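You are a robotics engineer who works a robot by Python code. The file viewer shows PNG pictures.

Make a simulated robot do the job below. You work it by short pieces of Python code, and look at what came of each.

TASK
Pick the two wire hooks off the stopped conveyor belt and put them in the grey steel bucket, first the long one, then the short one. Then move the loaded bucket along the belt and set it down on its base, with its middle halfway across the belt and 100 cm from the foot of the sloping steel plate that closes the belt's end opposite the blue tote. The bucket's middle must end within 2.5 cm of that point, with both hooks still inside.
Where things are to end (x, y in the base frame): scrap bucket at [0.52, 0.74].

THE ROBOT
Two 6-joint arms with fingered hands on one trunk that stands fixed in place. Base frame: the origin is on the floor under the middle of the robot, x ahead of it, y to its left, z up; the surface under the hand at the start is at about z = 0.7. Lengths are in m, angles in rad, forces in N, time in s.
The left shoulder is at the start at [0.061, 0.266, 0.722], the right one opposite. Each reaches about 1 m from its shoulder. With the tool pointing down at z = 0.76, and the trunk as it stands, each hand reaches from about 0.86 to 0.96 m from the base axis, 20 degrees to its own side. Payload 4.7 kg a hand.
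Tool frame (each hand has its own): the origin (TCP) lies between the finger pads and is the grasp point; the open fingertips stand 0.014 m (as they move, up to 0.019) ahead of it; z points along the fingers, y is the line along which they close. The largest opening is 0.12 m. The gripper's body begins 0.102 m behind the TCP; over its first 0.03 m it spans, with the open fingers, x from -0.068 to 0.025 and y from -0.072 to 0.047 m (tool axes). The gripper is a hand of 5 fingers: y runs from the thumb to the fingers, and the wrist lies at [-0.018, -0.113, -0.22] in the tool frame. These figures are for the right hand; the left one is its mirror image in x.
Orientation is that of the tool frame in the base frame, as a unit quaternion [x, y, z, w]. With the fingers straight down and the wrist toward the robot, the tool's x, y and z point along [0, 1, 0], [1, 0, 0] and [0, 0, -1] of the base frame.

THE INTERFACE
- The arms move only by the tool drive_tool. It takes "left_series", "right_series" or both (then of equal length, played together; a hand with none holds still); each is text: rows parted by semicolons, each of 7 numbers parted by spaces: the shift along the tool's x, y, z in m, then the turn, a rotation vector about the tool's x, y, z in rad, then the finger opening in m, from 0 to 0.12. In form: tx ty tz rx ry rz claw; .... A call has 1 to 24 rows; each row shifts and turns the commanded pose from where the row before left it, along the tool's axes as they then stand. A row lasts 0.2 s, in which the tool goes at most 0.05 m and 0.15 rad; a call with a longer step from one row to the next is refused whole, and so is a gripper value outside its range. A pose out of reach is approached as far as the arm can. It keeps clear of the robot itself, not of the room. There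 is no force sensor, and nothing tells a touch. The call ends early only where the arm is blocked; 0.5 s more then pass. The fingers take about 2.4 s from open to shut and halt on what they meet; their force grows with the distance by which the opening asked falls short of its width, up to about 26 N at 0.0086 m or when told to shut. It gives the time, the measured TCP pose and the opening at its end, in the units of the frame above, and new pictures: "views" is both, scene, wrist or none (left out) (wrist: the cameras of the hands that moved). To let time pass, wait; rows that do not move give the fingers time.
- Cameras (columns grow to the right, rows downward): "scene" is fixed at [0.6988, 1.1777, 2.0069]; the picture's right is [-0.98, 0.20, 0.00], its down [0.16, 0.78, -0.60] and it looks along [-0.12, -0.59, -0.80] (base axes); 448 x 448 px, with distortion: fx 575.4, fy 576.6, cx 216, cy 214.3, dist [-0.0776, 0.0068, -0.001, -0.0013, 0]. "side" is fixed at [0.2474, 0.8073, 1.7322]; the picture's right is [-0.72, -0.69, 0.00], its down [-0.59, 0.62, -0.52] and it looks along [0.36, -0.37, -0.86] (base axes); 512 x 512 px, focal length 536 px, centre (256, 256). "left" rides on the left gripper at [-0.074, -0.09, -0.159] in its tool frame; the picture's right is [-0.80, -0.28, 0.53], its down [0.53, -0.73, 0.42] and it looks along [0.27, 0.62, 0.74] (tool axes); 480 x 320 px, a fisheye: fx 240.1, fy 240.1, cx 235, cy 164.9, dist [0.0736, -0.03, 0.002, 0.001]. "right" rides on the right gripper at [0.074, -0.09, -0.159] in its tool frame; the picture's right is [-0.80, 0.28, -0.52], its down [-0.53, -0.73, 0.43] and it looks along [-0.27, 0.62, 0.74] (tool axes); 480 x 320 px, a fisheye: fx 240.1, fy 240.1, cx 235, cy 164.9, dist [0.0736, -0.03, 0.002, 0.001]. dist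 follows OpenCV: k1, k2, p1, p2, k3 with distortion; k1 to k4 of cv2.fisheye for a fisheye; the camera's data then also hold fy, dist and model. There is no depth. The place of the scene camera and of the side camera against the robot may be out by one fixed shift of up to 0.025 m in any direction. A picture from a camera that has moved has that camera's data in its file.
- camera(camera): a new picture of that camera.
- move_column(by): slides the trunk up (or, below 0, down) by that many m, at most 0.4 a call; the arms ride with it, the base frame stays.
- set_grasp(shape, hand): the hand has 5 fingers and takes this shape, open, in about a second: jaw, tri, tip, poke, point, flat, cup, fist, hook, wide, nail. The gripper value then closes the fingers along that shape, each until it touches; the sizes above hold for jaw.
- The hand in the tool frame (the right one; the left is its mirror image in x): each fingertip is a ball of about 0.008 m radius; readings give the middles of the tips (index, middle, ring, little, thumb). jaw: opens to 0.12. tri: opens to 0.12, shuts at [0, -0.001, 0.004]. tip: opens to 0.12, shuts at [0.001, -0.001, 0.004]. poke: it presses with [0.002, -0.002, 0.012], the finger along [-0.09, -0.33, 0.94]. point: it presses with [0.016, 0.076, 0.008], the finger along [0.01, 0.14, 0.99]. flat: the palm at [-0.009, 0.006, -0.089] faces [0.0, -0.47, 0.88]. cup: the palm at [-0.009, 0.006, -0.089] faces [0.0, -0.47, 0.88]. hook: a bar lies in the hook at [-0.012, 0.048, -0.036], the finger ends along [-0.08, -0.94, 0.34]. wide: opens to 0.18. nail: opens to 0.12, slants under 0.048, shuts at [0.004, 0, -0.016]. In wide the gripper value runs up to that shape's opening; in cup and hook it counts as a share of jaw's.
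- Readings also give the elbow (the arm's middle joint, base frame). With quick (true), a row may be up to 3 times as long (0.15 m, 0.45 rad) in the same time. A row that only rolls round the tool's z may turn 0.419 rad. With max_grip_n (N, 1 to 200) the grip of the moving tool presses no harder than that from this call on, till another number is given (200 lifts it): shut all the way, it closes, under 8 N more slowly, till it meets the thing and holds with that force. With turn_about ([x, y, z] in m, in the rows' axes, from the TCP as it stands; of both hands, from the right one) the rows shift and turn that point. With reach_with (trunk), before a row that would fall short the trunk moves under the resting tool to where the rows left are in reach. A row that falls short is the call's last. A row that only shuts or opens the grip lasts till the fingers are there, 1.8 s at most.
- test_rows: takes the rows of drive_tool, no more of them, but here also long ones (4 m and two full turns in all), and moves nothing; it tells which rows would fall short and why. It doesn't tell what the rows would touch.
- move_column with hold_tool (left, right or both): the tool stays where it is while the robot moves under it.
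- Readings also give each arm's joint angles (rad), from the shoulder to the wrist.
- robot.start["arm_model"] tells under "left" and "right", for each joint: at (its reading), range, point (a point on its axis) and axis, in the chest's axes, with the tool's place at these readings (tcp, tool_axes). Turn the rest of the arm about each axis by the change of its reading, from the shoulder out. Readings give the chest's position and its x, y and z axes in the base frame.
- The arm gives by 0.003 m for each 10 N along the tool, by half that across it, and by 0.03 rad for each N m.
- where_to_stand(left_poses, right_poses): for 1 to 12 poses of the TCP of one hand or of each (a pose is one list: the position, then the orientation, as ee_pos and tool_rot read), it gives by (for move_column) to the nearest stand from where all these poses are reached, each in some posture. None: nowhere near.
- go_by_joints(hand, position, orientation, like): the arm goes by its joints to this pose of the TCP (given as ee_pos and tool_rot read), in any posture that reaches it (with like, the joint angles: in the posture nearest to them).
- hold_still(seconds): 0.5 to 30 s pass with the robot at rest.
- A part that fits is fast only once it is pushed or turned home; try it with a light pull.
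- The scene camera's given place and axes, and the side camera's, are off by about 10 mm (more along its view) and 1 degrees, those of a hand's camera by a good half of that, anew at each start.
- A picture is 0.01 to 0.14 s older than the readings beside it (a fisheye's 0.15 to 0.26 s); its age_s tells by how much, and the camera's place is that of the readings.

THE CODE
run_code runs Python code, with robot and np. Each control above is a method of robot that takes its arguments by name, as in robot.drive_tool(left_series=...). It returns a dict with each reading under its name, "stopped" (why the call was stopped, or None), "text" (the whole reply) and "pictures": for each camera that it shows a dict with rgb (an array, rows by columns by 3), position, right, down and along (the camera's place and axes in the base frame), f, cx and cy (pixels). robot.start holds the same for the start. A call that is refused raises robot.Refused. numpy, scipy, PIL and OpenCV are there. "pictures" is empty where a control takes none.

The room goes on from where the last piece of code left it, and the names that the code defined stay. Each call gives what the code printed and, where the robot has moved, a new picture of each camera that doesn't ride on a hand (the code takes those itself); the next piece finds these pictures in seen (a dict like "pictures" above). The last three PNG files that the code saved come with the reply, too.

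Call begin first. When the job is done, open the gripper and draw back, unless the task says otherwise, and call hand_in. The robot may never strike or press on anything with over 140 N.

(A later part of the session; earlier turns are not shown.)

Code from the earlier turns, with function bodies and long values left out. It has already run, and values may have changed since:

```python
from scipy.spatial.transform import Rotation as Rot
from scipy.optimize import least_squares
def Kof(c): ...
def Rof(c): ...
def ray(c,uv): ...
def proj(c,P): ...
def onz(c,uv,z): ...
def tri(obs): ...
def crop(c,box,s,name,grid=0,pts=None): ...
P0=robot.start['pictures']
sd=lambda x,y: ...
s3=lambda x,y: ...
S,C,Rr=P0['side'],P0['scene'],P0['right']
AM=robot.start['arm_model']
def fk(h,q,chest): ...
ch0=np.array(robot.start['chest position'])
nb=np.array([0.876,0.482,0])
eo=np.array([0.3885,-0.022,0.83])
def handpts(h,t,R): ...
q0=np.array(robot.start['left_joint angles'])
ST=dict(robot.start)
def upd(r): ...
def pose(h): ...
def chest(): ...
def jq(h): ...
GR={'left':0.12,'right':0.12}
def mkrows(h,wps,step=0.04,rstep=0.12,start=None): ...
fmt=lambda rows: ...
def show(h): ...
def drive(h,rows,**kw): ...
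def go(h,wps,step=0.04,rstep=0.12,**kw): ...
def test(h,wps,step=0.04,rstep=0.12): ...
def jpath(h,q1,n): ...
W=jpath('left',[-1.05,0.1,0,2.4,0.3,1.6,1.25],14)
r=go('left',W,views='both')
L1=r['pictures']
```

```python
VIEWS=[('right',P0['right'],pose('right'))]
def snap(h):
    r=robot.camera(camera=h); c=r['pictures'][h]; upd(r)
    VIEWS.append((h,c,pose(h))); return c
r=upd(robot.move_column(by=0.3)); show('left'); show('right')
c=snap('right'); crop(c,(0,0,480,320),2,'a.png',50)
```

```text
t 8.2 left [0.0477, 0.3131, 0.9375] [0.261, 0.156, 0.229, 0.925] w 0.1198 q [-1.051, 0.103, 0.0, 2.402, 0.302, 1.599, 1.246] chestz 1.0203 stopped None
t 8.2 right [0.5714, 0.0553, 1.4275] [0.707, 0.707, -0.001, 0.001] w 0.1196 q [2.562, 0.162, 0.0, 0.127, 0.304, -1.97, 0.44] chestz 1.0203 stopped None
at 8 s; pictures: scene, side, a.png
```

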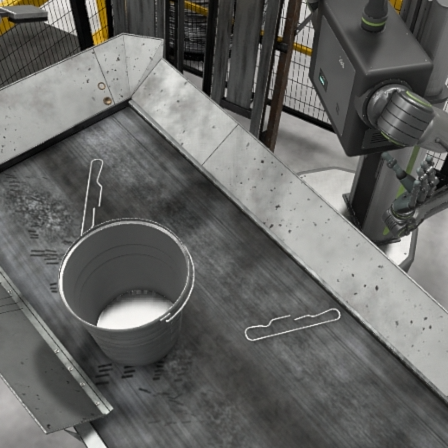

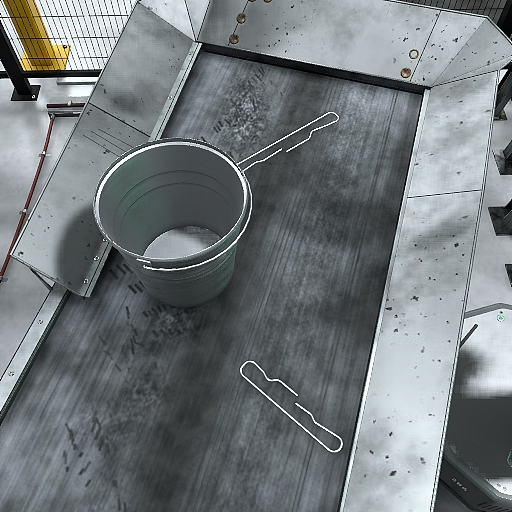

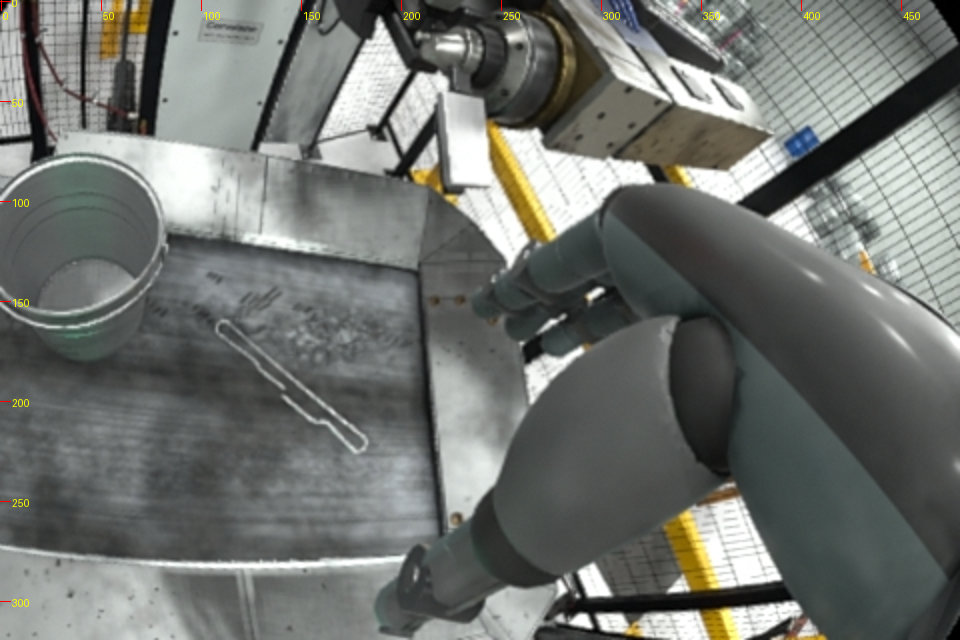

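```python
s2=lambda x,y:np.array([x/2-.5,y/2-.5])
R1=VIEWS[1][1]
print(tri([(Rr,s3(1297,95)),(R1,s2(731,168))]))
for a in [(488,186),(443,186),(484,98),(440,95)]:
  for b in [(141,45),(100,14),(40,55)]:
    print(a,b,tri([(C,s3(*b)),(R1,s2(*a))]))
crop(R1,(140,0,420,140),5,'a.png',20)
crop(C,(0,0,100,60),8,'b.png',20)
```

```text
(array([ 1.2837, -0.2834,  1.3949]), [array([0.5, 0.5]), array([-0.4, -0.5])])
(488, 186) (141, 45) (array([0.8383, 0.079 , 1.3267]), [array([-4.1, -5.5]), array([-6.5,  3.4])])
(488, 186) (100, 14) (array([0.8546, 0.0708, 1.3329]), [array([0.9, 1. ]), array([ 1.2, -0.7])])
(488, 186) (40, 55) (array([0.9033, 0.0628, 1.301 ]), [array([1.3, 1.6]), array([ 1.7, -0.9])])
(443, 186) (141, 45) (array([0.8275, 0.1048, 1.3248]), [array([1.5, 1.6]), array([ 2.1, -1.2])])
(443, 186) (100, 14) (array([0.8417, 0.0986, 1.3327]), [array([7.3, 7.8]), array([ 9.5, -6. ])])
(443, 186) (40, 55) (array([0.8875, 0.0945, 1.3016]), [array([8.6, 8.9]), array([10. , -6.3])])
(484, 98) (141, 45) (array([0.8354, 0.137 , 1.3806]), [array([ -8.6, -13.3]), array([-15.9,   7.8])])
(484, 98) (100, 14) (array([0.8521, 0.1299, 1.3866]), [array([-4.3, -6.6]), array([-7.6,  3.9])])
(484, 98) (40, 55) (array([0.8973, 0.1295, 1.3632]), [array([-4.6, -6.8]), array([-7.1,  3.6])])
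(440, 95) (141, 45) (array([0.8285, 0.1596, 1.3779]), [array([-4.6, -6.1]), array([-7.5,  4.1])])
(440, 95) (100, 14) (array([0.8435, 0.1538, 1.3847]), [array([0.4, 0.5]), array([ 0.6, -0.3])])
(440, 95) (40, 55) (array([0.8867, 0.1563, 1.3616]), [array([0.8, 1. ]), array([ 1.1, -0.6])])
at 8 s; pictures: a.png, b.png
```

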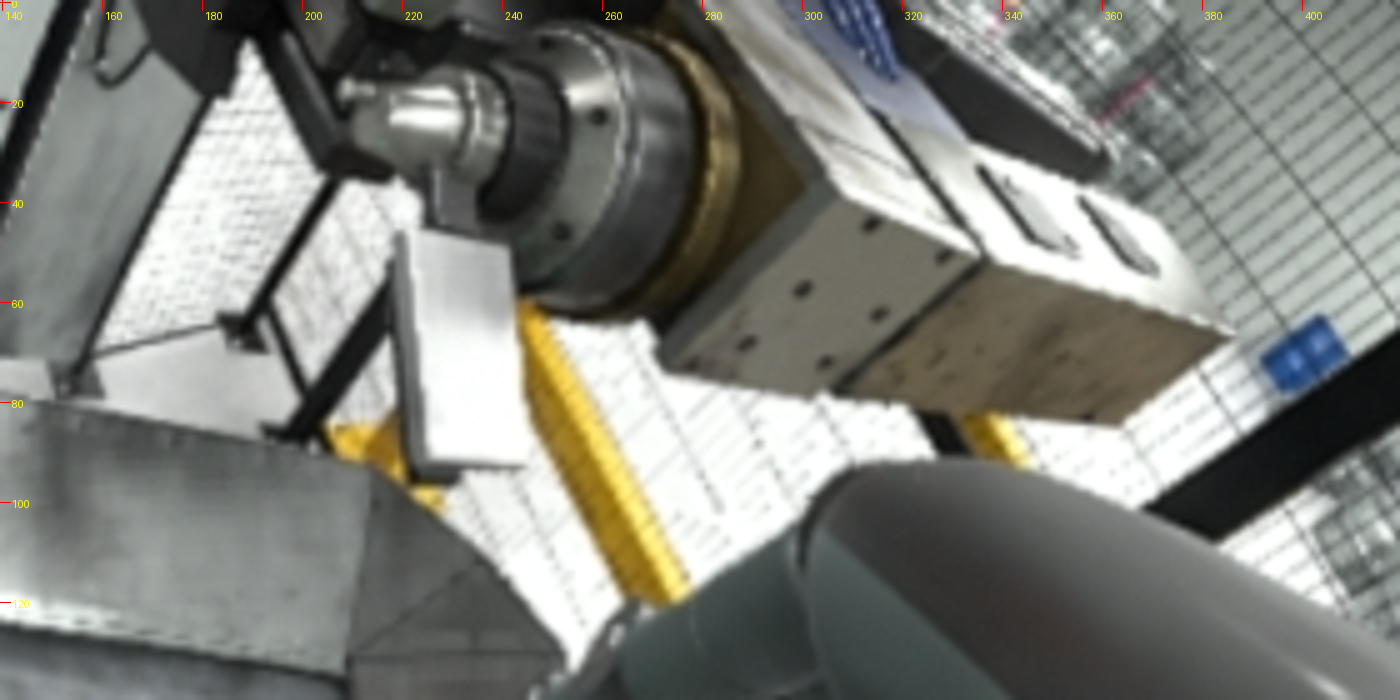

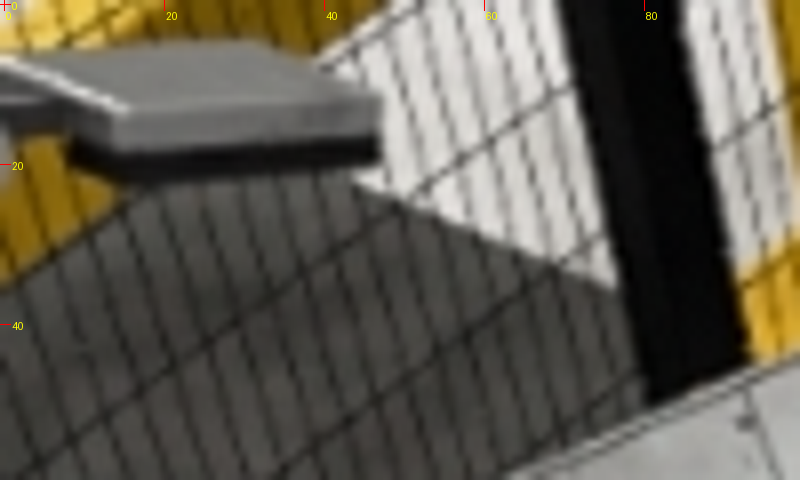

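```python
RD=np.array([[0,1,0],[1,0,0],[0,0,-1.]]).T
Rz=lambda a:Rot.from_euler('z',a,degrees=True).as_matrix()
Ry=lambda a:Rot.from_euler('y',a,degrees=True).as_matrix()
Rx=lambda a:Rot.from_euler('x',a,degrees=True).as_matrix()
ACT=[0,1,3,4,5,6]
def ik(h,p,R,ch,q0=None,tries=0):
    rg=np.array(AM[h]['range'])[ACT]; out=[]
    def f(x):
        q=np.zeros(7);q[ACT]=x; _,t,Rt=fk(h,q,ch)
        return np.r_[t-p,0.3*Rot.from_matrix(R.T@Rt).as_rotvec()]
    seeds=[np.clip(np.array(jq(h) if q0 is None else q0)[ACT],rg[:,0]+1e-3,rg[:,1]-1e-3)]+[np.random.uniform(rg[:,0],rg[:,1]) for _ in range(tries)]
    for s in seeds:
        o=least_squares(f,s,bounds=(rg[:,0],rg[:,1]),max_nfev=40,xtol=1e-5,ftol=1e-6)
        q=np.zeros(7);q[ACT]=o.x; e=np.linalg.norm(o.fun)
        if tries==0: return q,e
        if e<2e-3 and not any(np.abs(q-z).max()<.05 for z in out): out.append(q)
    return out
W=[([0.55,0.02,1.36],Rz(35)@Ry(-35)@RD)]
test('right',W)
print(ik('right',np.array(W[0][0]),W[0][1],chest()))
```

```text
8 right hand would fall short: row 1, 2, 3, 4, 5, 6, 7, 8 (row 1: joint 3 at its end (1 is at the shoulder); short by 0.01 m and 0.105 rad; the last pose is in reach with the trunk moved by -0.05 m; with reach_with the robot looks for a place from which the rows are in reach)
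right fingertips at the last pose, as now bent (base frame): [[0.592, 0.057, 1.397], [0.604, 0.041, 1.396], [0.614, 0.023, 1.4], [0.612, 0.0, 1.417], [0.504, -0.013, 1.319]]
(array([ 1.8205,  0.2991,  0.    ,  1.7519,  0.7696, -2.0071,  0.5476]), np.float64(0.011165039905269061))
at 8 s; pictures: scene, side
```

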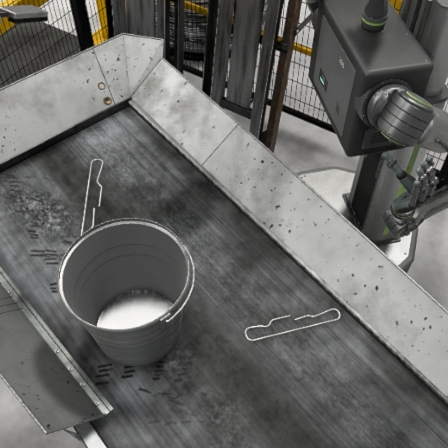

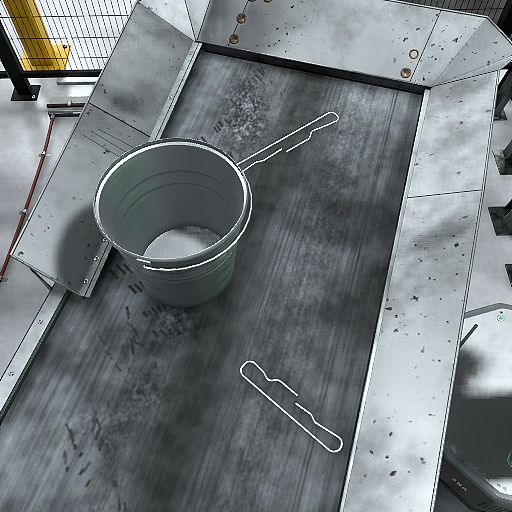

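```python
BK=np.array([0.765,0.495]); 
def envd(X,bucket=True):
    X=np.atleast_2d(X); u=(X-eo)@nb; z=X[:,2]
    # near plate as a segment in (u,z)
    def segd(a,b):
        a=np.array(a);b=np.array(b); Pq=np.c_[u,z]; t=np.clip((Pq-a)@(b-a)/((b-a)@(b-a)),0,1); return np.linalg.norm(Pq-(a+t[:,None]*(b-a)),axis=1)
    d={'plate':segd((0,.83),(.14,.74)),'belt':segd((.14,.71),(.76,.71))}
    lo=np.array([0.80,-0.4,1.28]);hi=np.array([1.6,0.25,2.2])
    d['mach']=np.linalg.norm(np.maximum(np.maximum(lo-X,X-hi),0),axis=1)
    if bucket:
        r=np.linalg.norm(X[:,:2]-BK,axis=1); a=np.array([.10,.71]);b=np.array([.135,.96]);Pq=np.c_[r,z]
        t=np.clip((Pq-a)@(b-a)/((b-a)@(b-a)),0,1); d['bucket']=np.linalg.norm(Pq-(a+t[:,None]*(b-a)),axis=1)
    return d
def armspheres(h,q,ch):
    P,t,R=fk(h,q,ch); X=[];rad=[]
    for a,b,r in((P[1],P[3],.065),(P[3],P[5],.06),(P[5],P[6],.055)):
        for s in np.linspace(0,1,7): X.append(a+(b-a)*s); rad.append(r)
    s=-1 if h=='left' else 1
    for l,r in(([-0.018,-0.08,-0.18],.045),([-0.02,-0.03,-0.12],.05),([-0.02,0.02,-0.09],.045),([0.074,-0.09,-0.159],.03)):
        X.append(t+R@(np.array(l)*[s,1,1])); rad.append(r)
    na=len(X)
    for l in([0.007,0.068,0.004],[-0.033,0.069,0],[-0.051,0.067,-0.022],[0,-0.069,0.002],[0,0,0.004]):
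        X.append(t+R@(np.array(l)*[s,1,1])); rad.append(.01)
    return np.array(X),np.array(rad),na
def clear(h,q,ch,tips=True):
    X,rad,na=armspheres(h,q,ch)
    if not tips: X=X[:na];rad=rad[:na]
    return {k:round(float((v-rad).min()),3) for k,v in envd(X).items()}
def jclear(h,q1,ch=None,q0=None,n=15):
    q0=jq(h) if q0 is None else np.array(q0); ch=chest() if ch is None else ch
    L=[clear(h,q0+(np.array(q1)-q0)*s,ch) for s in np.linspace(0,1,n)]
    P,t,R=fk(h,q1,ch)
    print(np.array(q1),'tcp',t,'z',R[:,2],'y',R[:,1],{k:min(l[k] for l in L) for k in L[0]})
for q in([1.7,0.1,0,1.5,0.6,-1.9,0.5],[1.7,0.3,0,1.7,0.77,-1.9,0.55],[1.9,0.2,0,1.3,0.6,-1.9,0.2],[1.6,0.3,0,1.7,0.5,-1.9,0.0]):
    jclear('right',q); P,t,R=fk('right',q,chest()); print('   cam',t+R@[0.074,-0.09,-0.159],R@[-0.27,0.62,0.74])
```

```text
[ 1.7  0.1  0.   1.5  0.6 -1.9  0.5] tcp [0.649  0.0986 1.2614] z [ 0.2463  0.3599 -0.8999] y [0.8002 0.4484 0.3984] {'plate': 0.199, 'belt': 0.34, 'mach': 0.05, 'bucket': 0.389}
   cam [0.4973 0.0615 1.3817] [ 0.826   0.3234 -0.4669]
[ 1.7   0.3   0.    1.7   0.77 -1.9   0.55] tcp [0.6139 0.0154 1.32  ] z [ 0.3877  0.4109 -0.8251] y [0.7141 0.4322 0.5507] {'plate': 0.225, 'belt': 0.374, 'mach': 0.071, 'bucket': 0.499}
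   cam [ 0.4449 -0.0295  1.4109] [ 0.887   0.3553 -0.3031]
[ 1.9  0.2  0.   1.3  0.6 -1.9  0.2] tcp [0.6522 0.0575 1.3548] z [ 0.4055  0.1748 -0.8972] y [0.6995 0.5725 0.4277] {'plate': 0.274, 'belt': 0.436, 'mach': 0.064, 'bucket': 0.485}
   cam [0.4812 0.0375 1.4508] [ 0.8927  0.268  -0.3691]
[ 1.6  0.3  0.   1.7  0.5 -1.9  0. ] tcp [ 0.696  -0.0621  1.278 ] z [ 0.6168  0.0384 -0.7862] y [0.6287 0.5769 0.5215] {'plate': 0.19, 'belt': 0.334, 'mach': 0.018, 'bucket': 0.504}
   cam [ 0.5063 -0.0598  1.3315] [ 0.9741  0.1658 -0.1689]
at 8 s; pictures: none, as the robot has not moved
```

```python
W=jpath('right',[1.7,0.3,0,1.7,0.77,-1.9,0.55],16)
test('right',W); go('right',W)
c=snap('right'); crop(c,(0,0,480,320),3,'a.png',50)
```

```text
16 every row is in reach
right fingertips at the last pose, as now bent (base frame): [[0.658, 0.05, 1.356], [0.671, 0.034, 1.352], [0.681, 0.017, 1.355], [0.681, -0.008, 1.369], [0.564, -0.015, 1.28]]
t 12.1 right [0.6129, 0.0141, 1.3199] [0.449, 0.842, 0.287, 0.078] w 0.1196 q [1.703, 0.309, 0.0, 1.712, 0.78, -1.906, 0.56] chestz 1.0195 stopped None
at 12 s; pictures: scene, side, a.png
```

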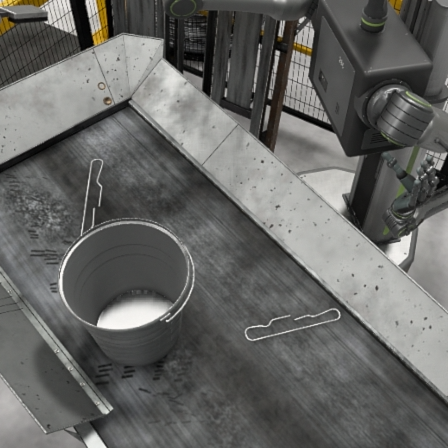

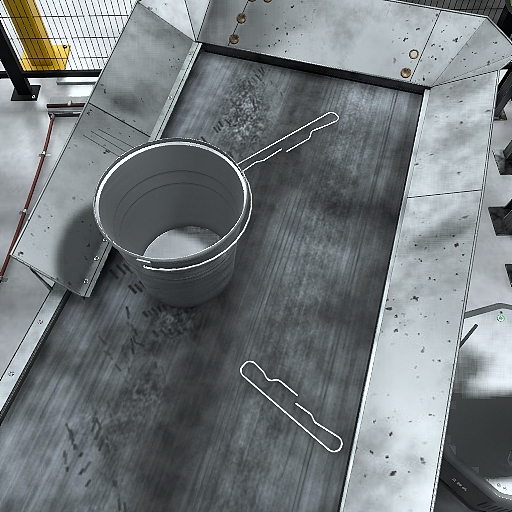

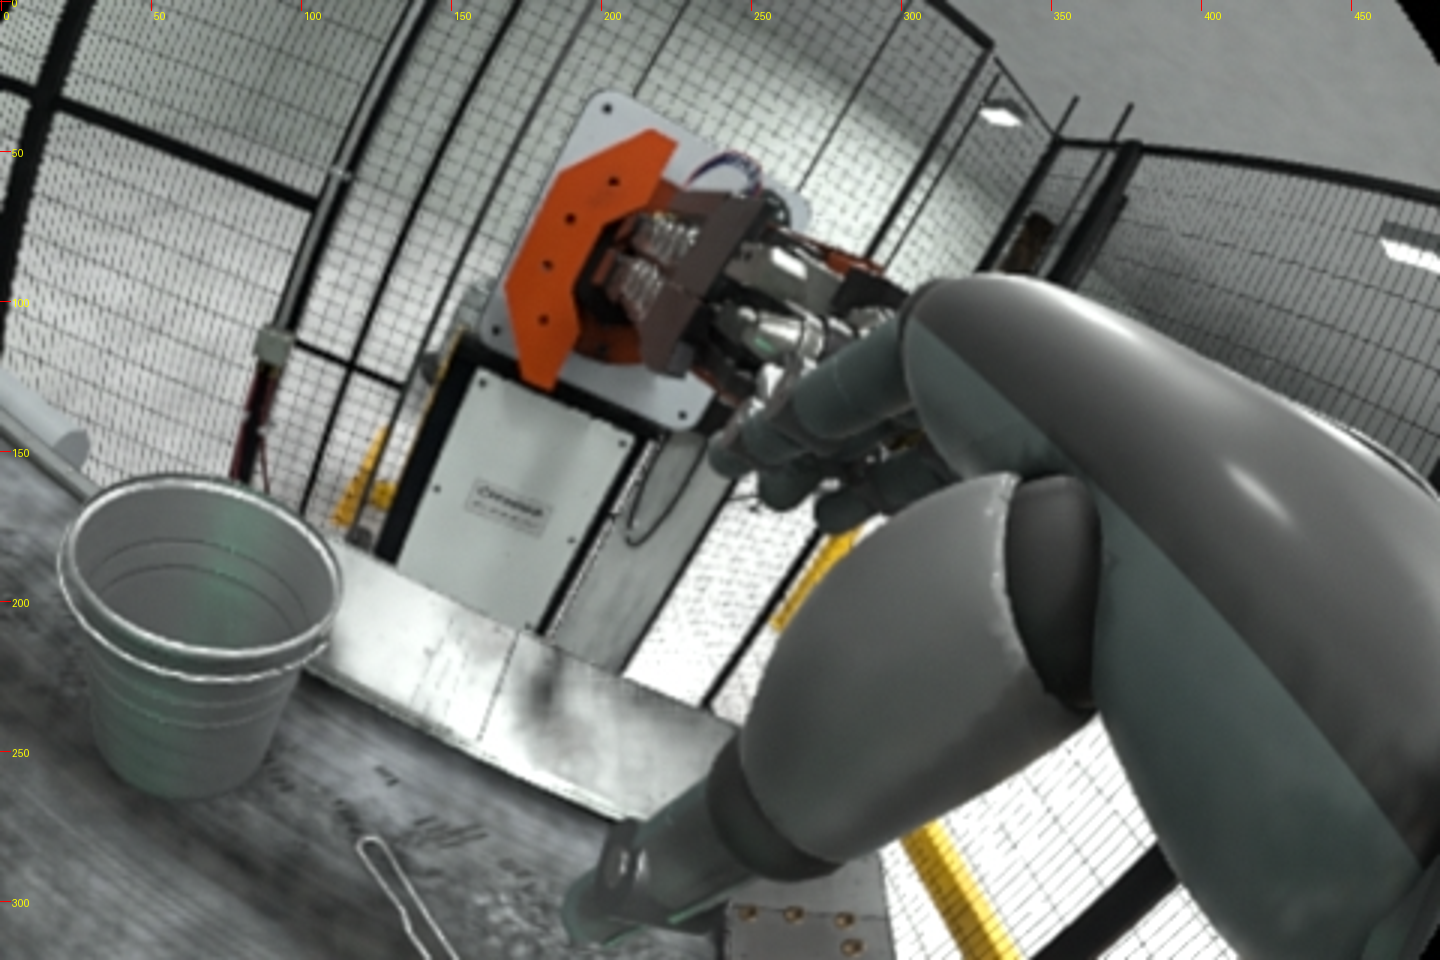

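```python
c=VIEWS[-1][1]
for uv in[(170,95),(180,130),(225,45),(215,120)]: 
    d=ray(c,uv)[0]; print(uv,d,c['position']+d*0.8,c['position']+d*1.0)
p,R=pose('right'); q=jq('right')
for dz in(.1,.2,.3):
    q,e=ik('right',p,R,chest()+[0,0,dz],q); print(q,e,clear('right',q,chest()+[0,0,dz]))
r=upd(robot.move_column(by=0.3,hold_tool='right')); show('left'); show('right')
```

```text
(170, 95) [ 0.7092  0.6839 -0.1712] [1.0101 0.5164 1.2737] [1.152  0.6532 1.2395]
(180, 130) [ 0.7548  0.5935 -0.2791] [1.0467 0.4441 1.1874] [1.1976 0.5628 1.1316]
(225, 45) [0.7832 0.6127 0.1061] [1.0693 0.4594 1.4956] [1.226  0.582  1.5168]
(215, 120) [ 0.8367  0.5173 -0.1798] [1.1122 0.3832 1.2669] [1.2795 0.4866 1.2309]
[ 1.4888  0.2193  0.      1.9451  0.6945 -1.9399  0.5516] 4.70255596097058e-10 {'plate': 0.232, 'belt': 0.37, 'mach': 0.108, 'bucket': 0.5}
[ 1.2646  0.0994  0.      2.1177  0.5646 -1.9476  0.4499] 2.9969715322891124e-10 {'plate': 0.224, 'belt': 0.364, 'mach': 0.108, 'bucket': 0.5}
[ 1.0148 -0.0462  0.      2.2242  0.4155 -1.8933  0.2536] 2.2209663521476834e-10 {'plate': 0.217, 'belt': 0.368, 'mach': 0.108, 'bucket': 0.5}
t 17.1 left [0.0479, 0.313, 1.238] [0.261, 0.156, 0.229, 0.925] w 0.1198 q [-1.054, 0.105, 0.0, 2.407, 0.304, 1.599, 1.246] chestz 1.3179 stopped None
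t 17.1 right [0.6144, 0.0138, 1.3187] [0.449, 0.843, 0.285, 0.078] w 0.1196 q [1.019, -0.042, 0.0, 2.225, 0.421, -1.899, 0.258] chestz 1.3179 stopped None
at 17 s; pictures: scene, side
```

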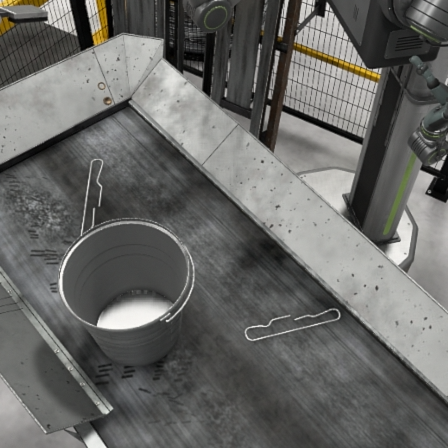

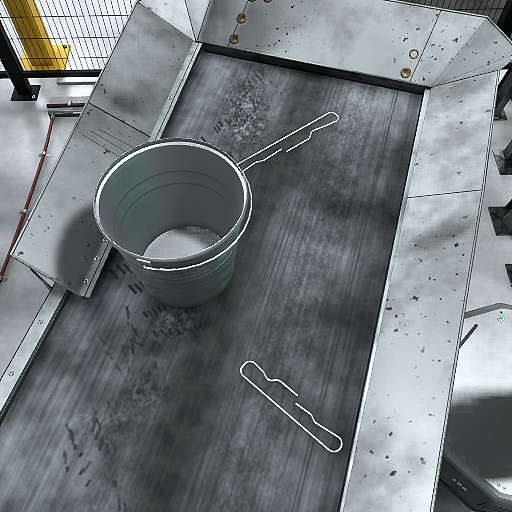

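```python
def scan(h,p,R,zs=(1.05,1.15,1.25,1.35,1.45),tries=8):
    for z in zs:
        ch=np.array([0.0027,0.0015,z])
        for q in ik(h,np.array(p),R,ch,tries=tries):
            cl=clear(h,q,ch,False); print('   z',z,q.round(2),{k:v for k,v in cl.items() if v<.12})
for name,p,R in[('long mid',[0.85,0.11,0.72],Rz(-12)@RD),('long near end',[0.82,-0.04,0.72],Rz(-12)@RD),('long far end',[0.885,0.26,0.72],Rz(-12)@RD),('short',[0.42,0.555,0.72],Rz(92)@RD),('short',[0.42,0.555,0.72],Rz(-88)@RD),
   ('over bucket',[0.76,0.49,1.1],Rz(10)@RD),('over bucket hi',[0.76,0.49,1.3],Rz(10)@RD)]:
    print(name); scan('left',p,R)
```

```text
long mid
   z 1.05 [ 0.95  0.06  0.    1.12  0.13 -1.38  0.06] {'plate': 0.024, 'belt': 0.05}
   z 1.15 [ 0.88  0.03  0.    0.96  0.1  -1.15  0.03] {'plate': 0.074, 'belt': 0.055}
   z 1.25 [ 0.89  0.01  0.    0.64  0.11 -0.84  0.01] {'belt': 0.055}
long near end
   z 1.05 [ 1.01 -0.18  0.    1.05 -0.1  -1.36  0.19] {'plate': -0.002, 'belt': 0.055}
   z 1.15 [ 0.94 -0.2   0.    0.87 -0.13 -1.12  0.2 ] {'plate': 0.055, 'belt': 0.055}
   z 1.25 [ 0.99 -0.19  0.    0.47 -0.16 -0.76  0.28] {'belt': 0.055}
long far end
   z 1.05 [ 0.98  0.3   0.    0.96  0.38 -1.28 -0.09] {'plate': 0.075, 'belt': 0.055, 'bucket': 0.002}
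   z 1.15 [ 0.93  0.26  0.    0.77 -2.77  1.04  2.98] {'belt': 0.055, 'bucket': 0.002}
   z 1.15 [ 0.93  0.26  0.    0.77  0.37 -1.04 -0.16] {'belt': 0.055, 'bucket': 0.002}
short
   z 1.25 [-0.04  0.52  0.    1.93 -0.14 -1.91  1.56] {'plate': -0.011, 'belt': 0.055, 'bucket': 0.114}
   z 1.35 [-0.05  0.4   0.    1.67 -0.24 -1.64  1.59] {'plate': 0.064, 'belt': 0.055, 'bucket': 0.114}
   z 1.45 [-0.01  0.33  0.    1.34  2.82  1.36 -1.46] {'plate': 0.117, 'belt': 0.055, 'bucket': 0.114}
   z 1.45 [-0.01  0.33  0.    1.34 -0.33 -1.36  1.68] {'plate': 0.117, 'belt': 0.055, 'bucket': 0.114}
short
   z 1.05 [ 0.01  1.3   0.    1.7  -1.21  1.51  1.72] {'plate': 0.07, 'belt': 0.055}
   z 1.05 [ 0.01  1.3   0.    1.7   1.94 -1.51 -1.42] {'plate': 0.07, 'belt': 0.055}
   z 1.15 [ 0.01  1.08  0.    1.58 -1.41  1.55  1.62] {'plate': 0.077, 'belt': 0.055}
   z 1.15 [ 0.01  1.08  0.    1.58  1.73 -1.55 -1.52] {'plate': 0.077, 'belt': 0.055}
   z 1.25 [ 0.03  0.9   0.    1.39 -1.6   1.57  1.45] {'plate': 0.103, 'belt': 0.055}
   z 1.25 [ 0.03  0.9   0.    1.39  1.55 -1.57 -1.7 ] {'plate': 0.103, 'belt': 0.055}
   z 1.35 [ 0.1   0.75  0.    1.1  -1.74  1.52  1.22] {'belt': 0.055}
   z 1.35 [ 0.1   0.75  0.    1.1   1.4  -1.52 -1.93] {'belt': 0.055}
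   z 1.45 [ 0.27  0.63  0.    0.57 -1.84  1.41  0.86] {'belt': 0.055}
   z 1.45 [ 0.27  0.63  0.    0.57  1.3  -1.41 -2.28] {'belt': 0.055}
over bucket
   z 1.05 [ 1.27  0.85  0.    1.26  0.61 -1.95  0.2 ] {}
   z 1.15 [ 1.05  0.84  0.    1.41  0.65 -1.85  0.27] {}
   z 1.25 [ 0.87  0.79  0.    1.48  0.62 -1.73  0.3 ] {}
   z 1.35 [ 0.72  0.73  0.    1.48  0.56 -1.58  0.28] {}
   z 1.35 [ 0.72  0.73  0.    1.48 -2.58  1.58 -2.86] {}
   z 1.45 [ 0.61  0.64  0.    1.41  0.49 -1.4   0.24] {}
over bucket hi
   z 1.05 [ 1.88  0.8   0.    0.53  0.29 -1.86 -0.09] {}
   z 1.15 [ 1.52  0.84  0.    1.02  0.5  -1.98  0.08] {}
   z 1.25 [ 1.27  0.85  0.    1.26  0.61 -1.95  0.2 ] {}
   z 1.25 [ 1.27  0.85  0.    1.26 -2.53  1.95 -2.94] {}
   z 1.35 [ 1.05  0.84  0.    1.41  0.65 -1.85  0.27] {}
   z 1.35 [ 1.05  0.84  0.    1.41 -2.49  1.85 -2.87] {}
   z 1.45 [ 0.87  0.79  0.    1.48  0.62 -1.73  0.3 ] {}
   z 1.45 [ 0.87  0.79  0.    1.48 -2.52  1.73 -2.84] {}
at 17 s; pictures: none, as the robot has not moved
```

```python
def plan(h,p,R,q0=None,v=True):
    q,e=ik(h,np.array(p,float),R,chest(),q0)
    if v: print('err %.4f'%e,end=' '); jclear(h,q,q0=q0)
    return q,e
def jgo(h,q1,rs=0.1,**kw):
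    n=max(2,int(np.ceil(np.abs(np.array(q1)-jq(h)).max()/rs)))
    W=jpath(h,q1,n); rows=mkrows(h,W,0.048,0.145)
    if len(rows)<=24:
        t=robot.test_rows(**{h+'_series':fmt(rows)})['text']
        if 'every row' not in t: print(t); return None
    return drive(h,rows,**kw)
qa,e=plan('right',[0.58,0.18,1.08],Rz(45)@Ry(-5)@RD)
qb,e=plan('right',[0.62,-0.05,1.0],Rz(20)@Ry(5)@RD,qa)
qc,e=plan('right',[0.52,-0.32,1.12],Rz(35)@Ry(-10)@RD,qb)
```

```text
err 0.0706 [ 0.8854 -0.4014  0.      1.6294  0.1706 -1.8452 -0.2397] tcp [0.6235 0.1483 1.0945] z [-0.0543  0.1162 -0.9917] y [0.6562 0.7528 0.0523] {'plate': 0.18, 'belt': 0.339, 'mach': 0.071, 'bucket': 0.209}
err 0.0000 [ 0.6124 -0.2671  0.      1.9104 -0.1385 -1.9348 -0.1665] tcp [ 0.62 -0.05  1.  ] z [-0.0819 -0.0298 -0.9962] y [ 0.9361  0.3407 -0.0872] {'plate': 0.133, 'belt': 0.27, 'mach': 0.128, 'bucket': 0.209}
err 0.0000 [ 0.3824  1.0167  0.      2.3445  1.2059 -1.4124  0.2815] tcp [ 0.52 -0.32  1.12] z [ 0.1422  0.0996 -0.9848] y [0.8067 0.5649 0.1736] {'plate': 0.133, 'belt': 0.27, 'mach': 0.16, 'bucket': 0.378}
at 17 s; pictures: none, as the robot has not moved
```

```python
qa=np.array([0.88,-0.33,0,1.63,0.2,-1.8,-0.24]); jclear('right',qa)
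for q,n in((qa,'a'),(qb,'b'),([0.45,0.7,0,2.2,0.9,-1.6,0.2],'c')):
    jclear('right',q)
    if jgo('right',q) is None: break
    robot.hold_still(seconds=0.5)
    c=snap('right'); crop(c,(0,0,480,320),3,n+'.png',50)
```

```text
[ 0.88 -0.33  0.    1.63  0.2  -1.8  -0.24] tcp [0.6523 0.1175 1.0897] z [-0.0089  0.1165 -0.9932] y [0.6851 0.7241 0.0788] {'plate': 0.174, 'belt': 0.335, 'mach': 0.062, 'bucket': 0.226}
[ 0.88 -0.33  0.    1.63  0.2  -1.8  -0.24] tcp [0.6523 0.1175 1.0897] z [-0.0089  0.1165 -0.9932] y [0.6851 0.7241 0.0788] {'plate': 0.174, 'belt': 0.335, 'mach': 0.062, 'bucket': 0.226}
right hand would fall short: row 5, 6 (row 5: the arm would meet the robot's body; short by 0.013 m and 0.035 rad; the last pose is in reach with the trunk moved by -0.05 m; with reach_with the robot looks for a place from which the rows are in reach)
right fingertips at the last pose, as now bent (base frame): [[0.691, 0.172, 1.094], [0.706, 0.159, 1.092], [0.721, 0.145, 1.095], [0.733, 0.129, 1.115], [0.602, 0.068, 1.084]]
at 17 s; pictures: scene, side
```

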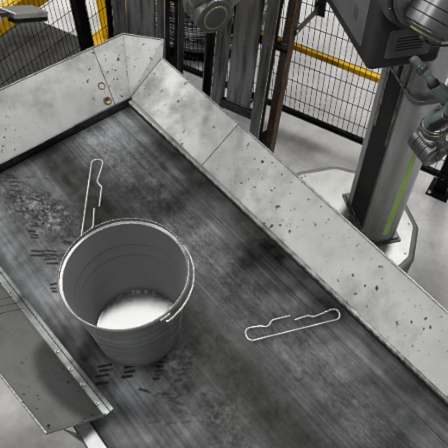

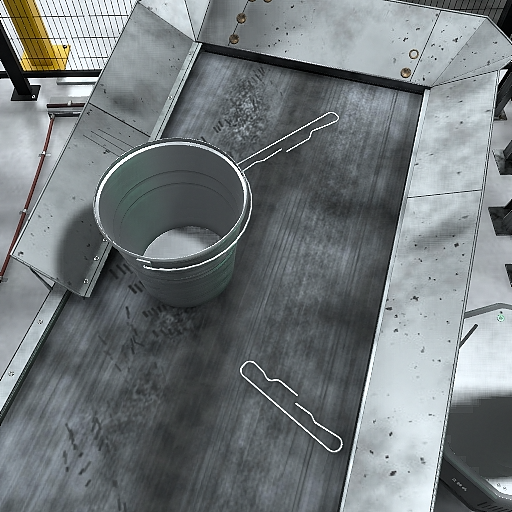

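```python
for q,n in(([0.88,-0.18,0,1.63,0.4,-1.75,-0.15],'a'),([0.6,-0.1,0,1.8,0.0,-1.85,-0.15],'b'),([0.45,0.7,0,2.2,0.9,-1.6,0.2],'c')):
    jclear('right',q)
    if jgo('right',q) is None: break
    upd(robot.hold_still(seconds=0.5))
    c=snap('right'); crop(c,(0,0,480,320),3,n+'.png',50)
```

```text
[ 0.88 -0.18  0.    1.63  0.4  -1.75 -0.15] tcp [0.6795 0.0736 1.0954] z [-0.0222  0.206  -0.9783] y [0.7108 0.6914 0.1295] {'plate': 0.171, 'belt': 0.333, 'mach': 0.054, 'bucket': 0.265}
t 19.6 right [0.676, 0.0752, 1.0965] [0.383, 0.918, 0.092, -0.051] w 0.1196 q [0.874, -0.185, 0.0, 1.651, 0.394, -1.763, -0.143] chestz 1.3179 stopped None
[ 0.6  -0.1   0.    1.8   0.   -1.85 -0.15] tcp [ 0.6535 -0.1125  0.958 ] z [-0.1044 -0.0804 -0.9913] y [ 0.9329  0.3375 -0.1256] {'plate': 0.136, 'belt': 0.225, 'mach': 0.09, 'bucket': 0.268}
t 22.3 right [0.6555, -0.1131, 0.9575] [0.573, 0.817, -0.059, -0.02] w 0.1196 q [0.597, -0.094, 0.0, 1.805, 0.01, -1.848, -0.143] chestz 1.3179 stopped None
[ 0.45  0.7   0.    2.2   0.9  -1.6   0.2 ] tcp [ 0.5917 -0.3039  1.0766] z [ 0.149   0.0805 -0.9856] y [0.8801 0.4436 0.1693] {'plate': 0.138, 'belt': 0.225, 'mach': 0.165, 'bucket': 0.438}
t 25.8 right [0.5924, -0.3037, 1.0768] [0.522, 0.849, 0.075, 0.044] w 0.1196 q [0.449, 0.707, 0.0, 2.208, 0.902, -1.597, 0.206] chestz 1.3186 stopped None
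at 26 s; pictures: scene, side, a.png, b.png, c.png
```

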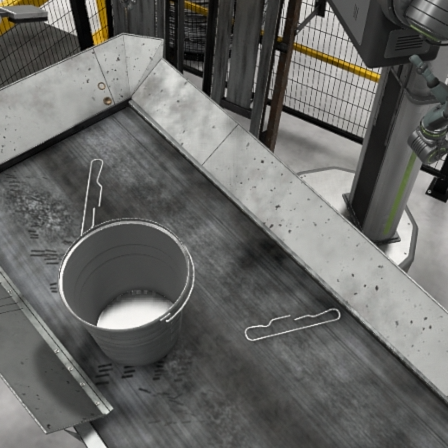

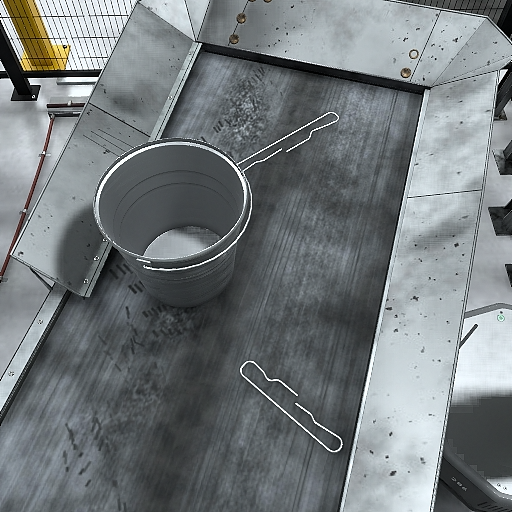

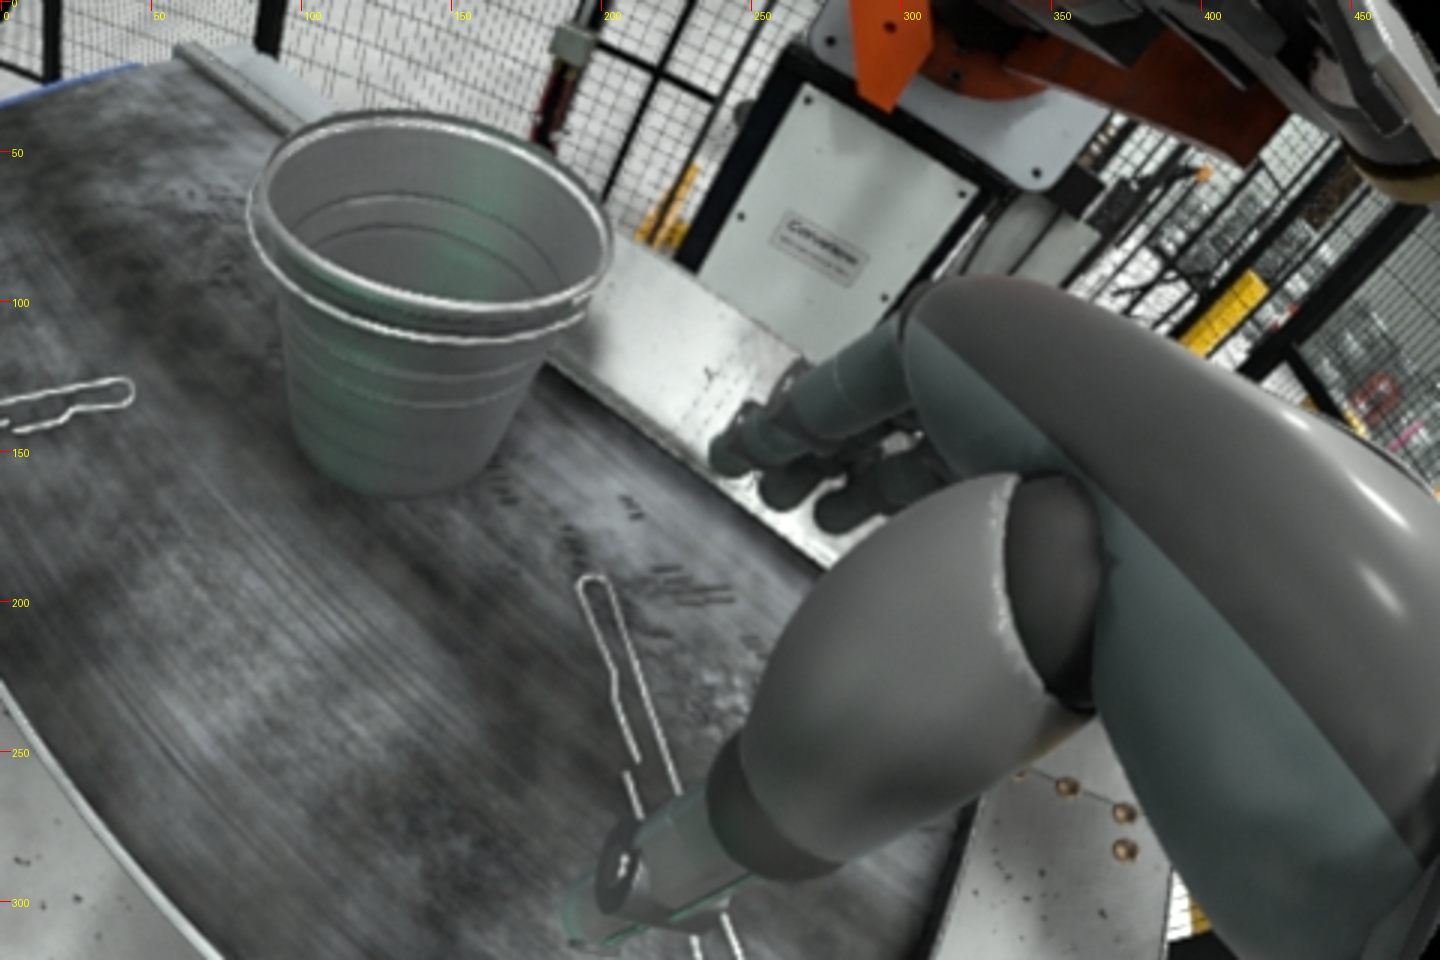

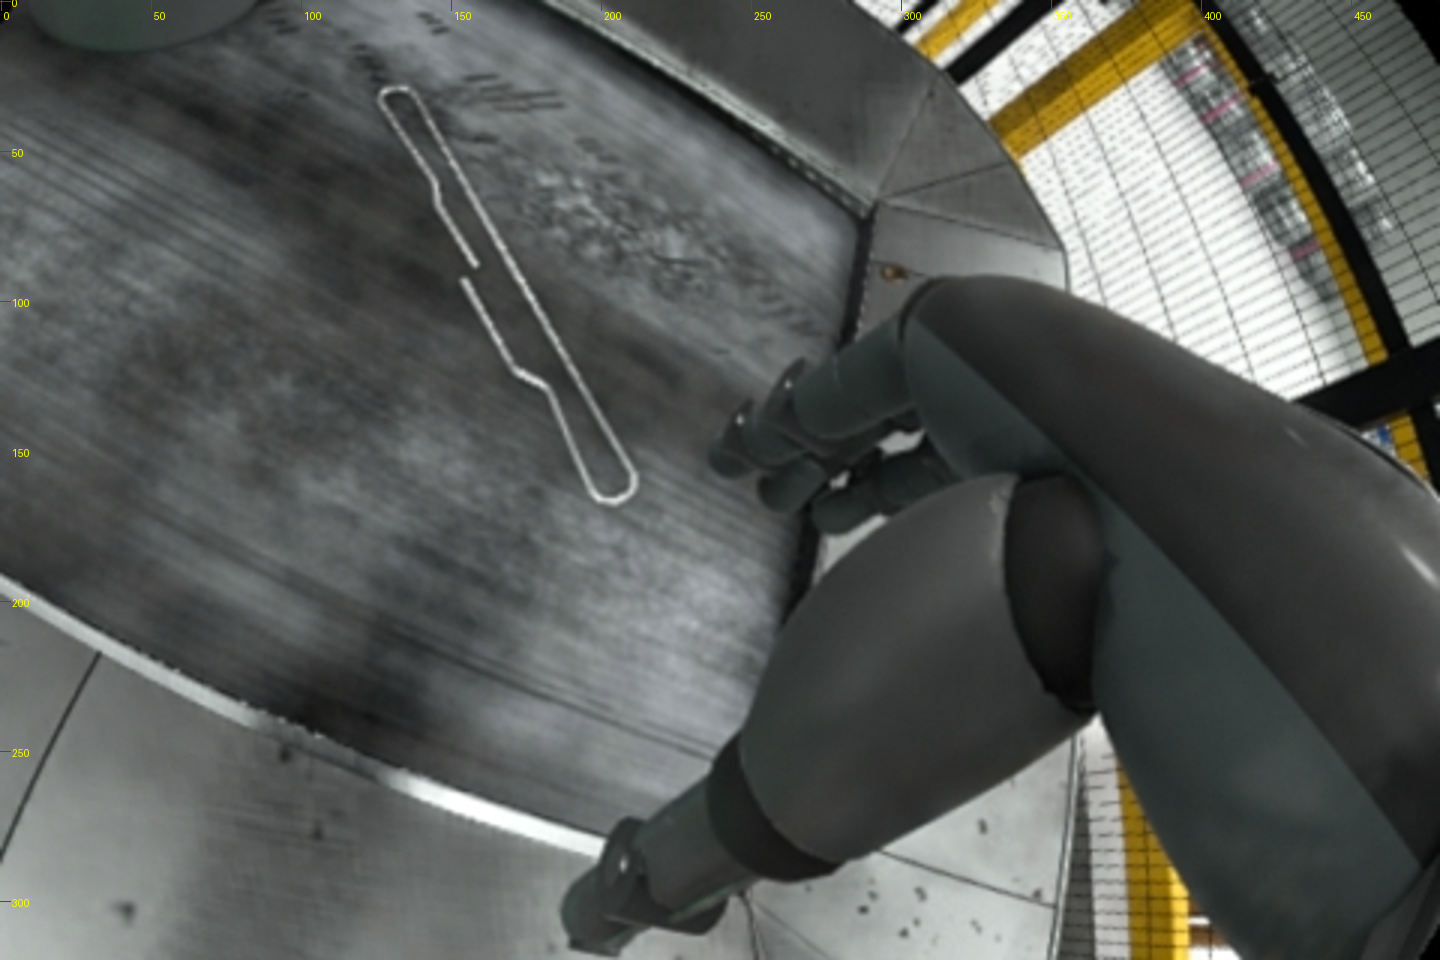

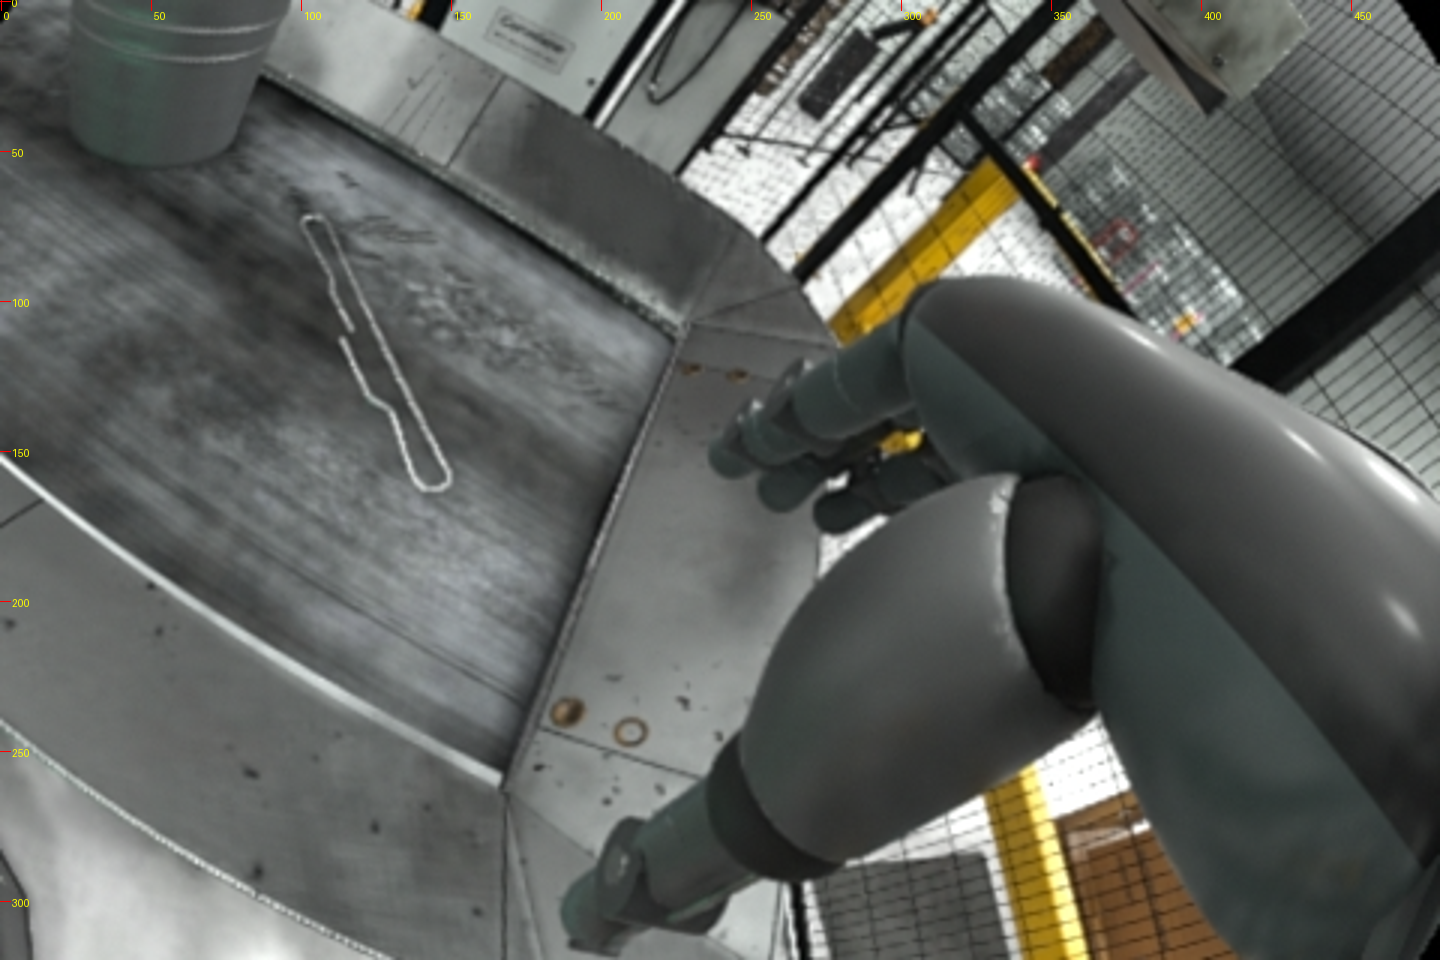

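```python
qA=[-0.3,0.3,0,2.35,0.3,0.3,0.8]; qB=[0.2,0.35,0,2.1,0.2,-1.5,0.3]
jclear('left',qA); jclear('left',qB,q0=qA)
for a,b in((jq('left'),qA),(qA,qB)):
    for s in np.linspace(0,1,5):
        P,t,R=fk('left',np.array(a)+(np.array(b)-a)*s,chest()); print(P[3],P[5],t)
```

```text
[-0.3   0.3   0.    2.35  0.3   0.3   0.8 ] tcp [0.453  0.2793 1.1914] z [ 0.8007 -0.5535  0.2292] y [0.1299 0.5339 0.8355] {'plate': 0.096, 'belt': 0.261, 'mach': 0.324, 'bucket': 0.288}
[ 0.2   0.35  0.    2.1   0.2  -1.5   0.3 ] tcp [0.6    0.3355 0.9128] z [ 0.1407 -0.0008 -0.9901] y [0.986  0.0901 0.1401] {'plate': 0.026, 'belt': 0.181, 'mach': 0.234, 'bucket': 0.005}
[-0.2972  0.2523  1.08  ] [0.0109 0.3235 0.9943] [0.0465 0.3101 1.2398]
[-0.2473  0.2915  1.0224] [0.0754 0.3356 0.9868] [0.154  0.3225 1.2222]
[-0.1847  0.3277  0.9753] [0.1421 0.3445 0.9912] [0.2609 0.3178 1.2078]
[-0.1119  0.3601  0.9409] [0.2086 0.35   1.008 ] [0.3618 0.3012 1.1974]
[-0.0319  0.388   0.9211] [0.2723 0.3521 1.0372] [0.453  0.2793 1.1914]
[-0.0319  0.388   0.9211] [0.2723 0.3521 1.0372] [0.453  0.2793 1.1914]
[0.0236 0.3959 0.9138] [0.3196 0.3521 1.0471] [0.5468 0.2739 1.1107]
[0.0798 0.4016 0.9133] [0.3665 0.3506 1.0634] [0.6027 0.2832 1.0261]
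[0.1358 0.4052 0.9196] [0.4121 0.3476 1.086 ] [0.6191 0.3058 0.9551]
[0.1908 0.4068 0.9325] [0.4555 0.3432 1.1148] [0.6    0.3355 0.9128]
at 26 s; pictures: none, as the robot has not moved
```

```python
upd(robot.move_column(by=0.1)); show('left')
jclear('left',qA); 
if jgo('left',qA) is not None:
    qB=[0.25,0.2,0,2.1,0.1,-1.65,0.0]; jclear('left',qB)
    jgo('left',qB); upd(robot.hold_still(seconds=0.5))
    c=snap('left'); crop(c,(0,0,480,320),3,'a.png',50)
```

```text
t 28.1 left [0.0475, 0.3107, 1.3395] [0.262, 0.157, 0.23, 0.924] w 0.1198 q [-1.052, 0.105, 0.0, 2.405, 0.304, 1.599, 1.244] chestz 1.4203 stopped None
[-0.3   0.3   0.    2.35  0.3   0.3   0.8 ] tcp [0.4521 0.279  1.2931] z [ 0.8007 -0.5535  0.2292] y [0.1299 0.5339 0.8355] {'plate': 0.188, 'belt': 0.355, 'mach': 0.321, 'bucket': 0.35}
t 32.0 left [0.4512, 0.2792, 1.2916] [0.453, 0.422, 0.165, 0.767] w 0.1198 q [-0.307, 0.3, 0.0, 2.356, 0.298, 0.307, 0.805] chestz 1.4195 stopped None
[ 0.25  0.2   0.    2.1   0.1  -1.65  0.  ] tcp [0.5904 0.2959 1.006 ] z [ 0.0484  0.1265 -0.9908] y [ 0.9943 -0.1001  0.0358] {'plate': 0.116, 'belt': 0.268, 'mach': 0.172, 'bucket': 0.075}
t 34.1 left [0.5199, 0.2757, 1.2452] [0.505, 0.514, 0.179, 0.67] w 0.1198 q [-0.22, 0.288, 0.0, 2.313, 0.468, 0.012, 0.482] chestz 1.4238 stopped None
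at 35 s; pictures: scene, side, a.png
```

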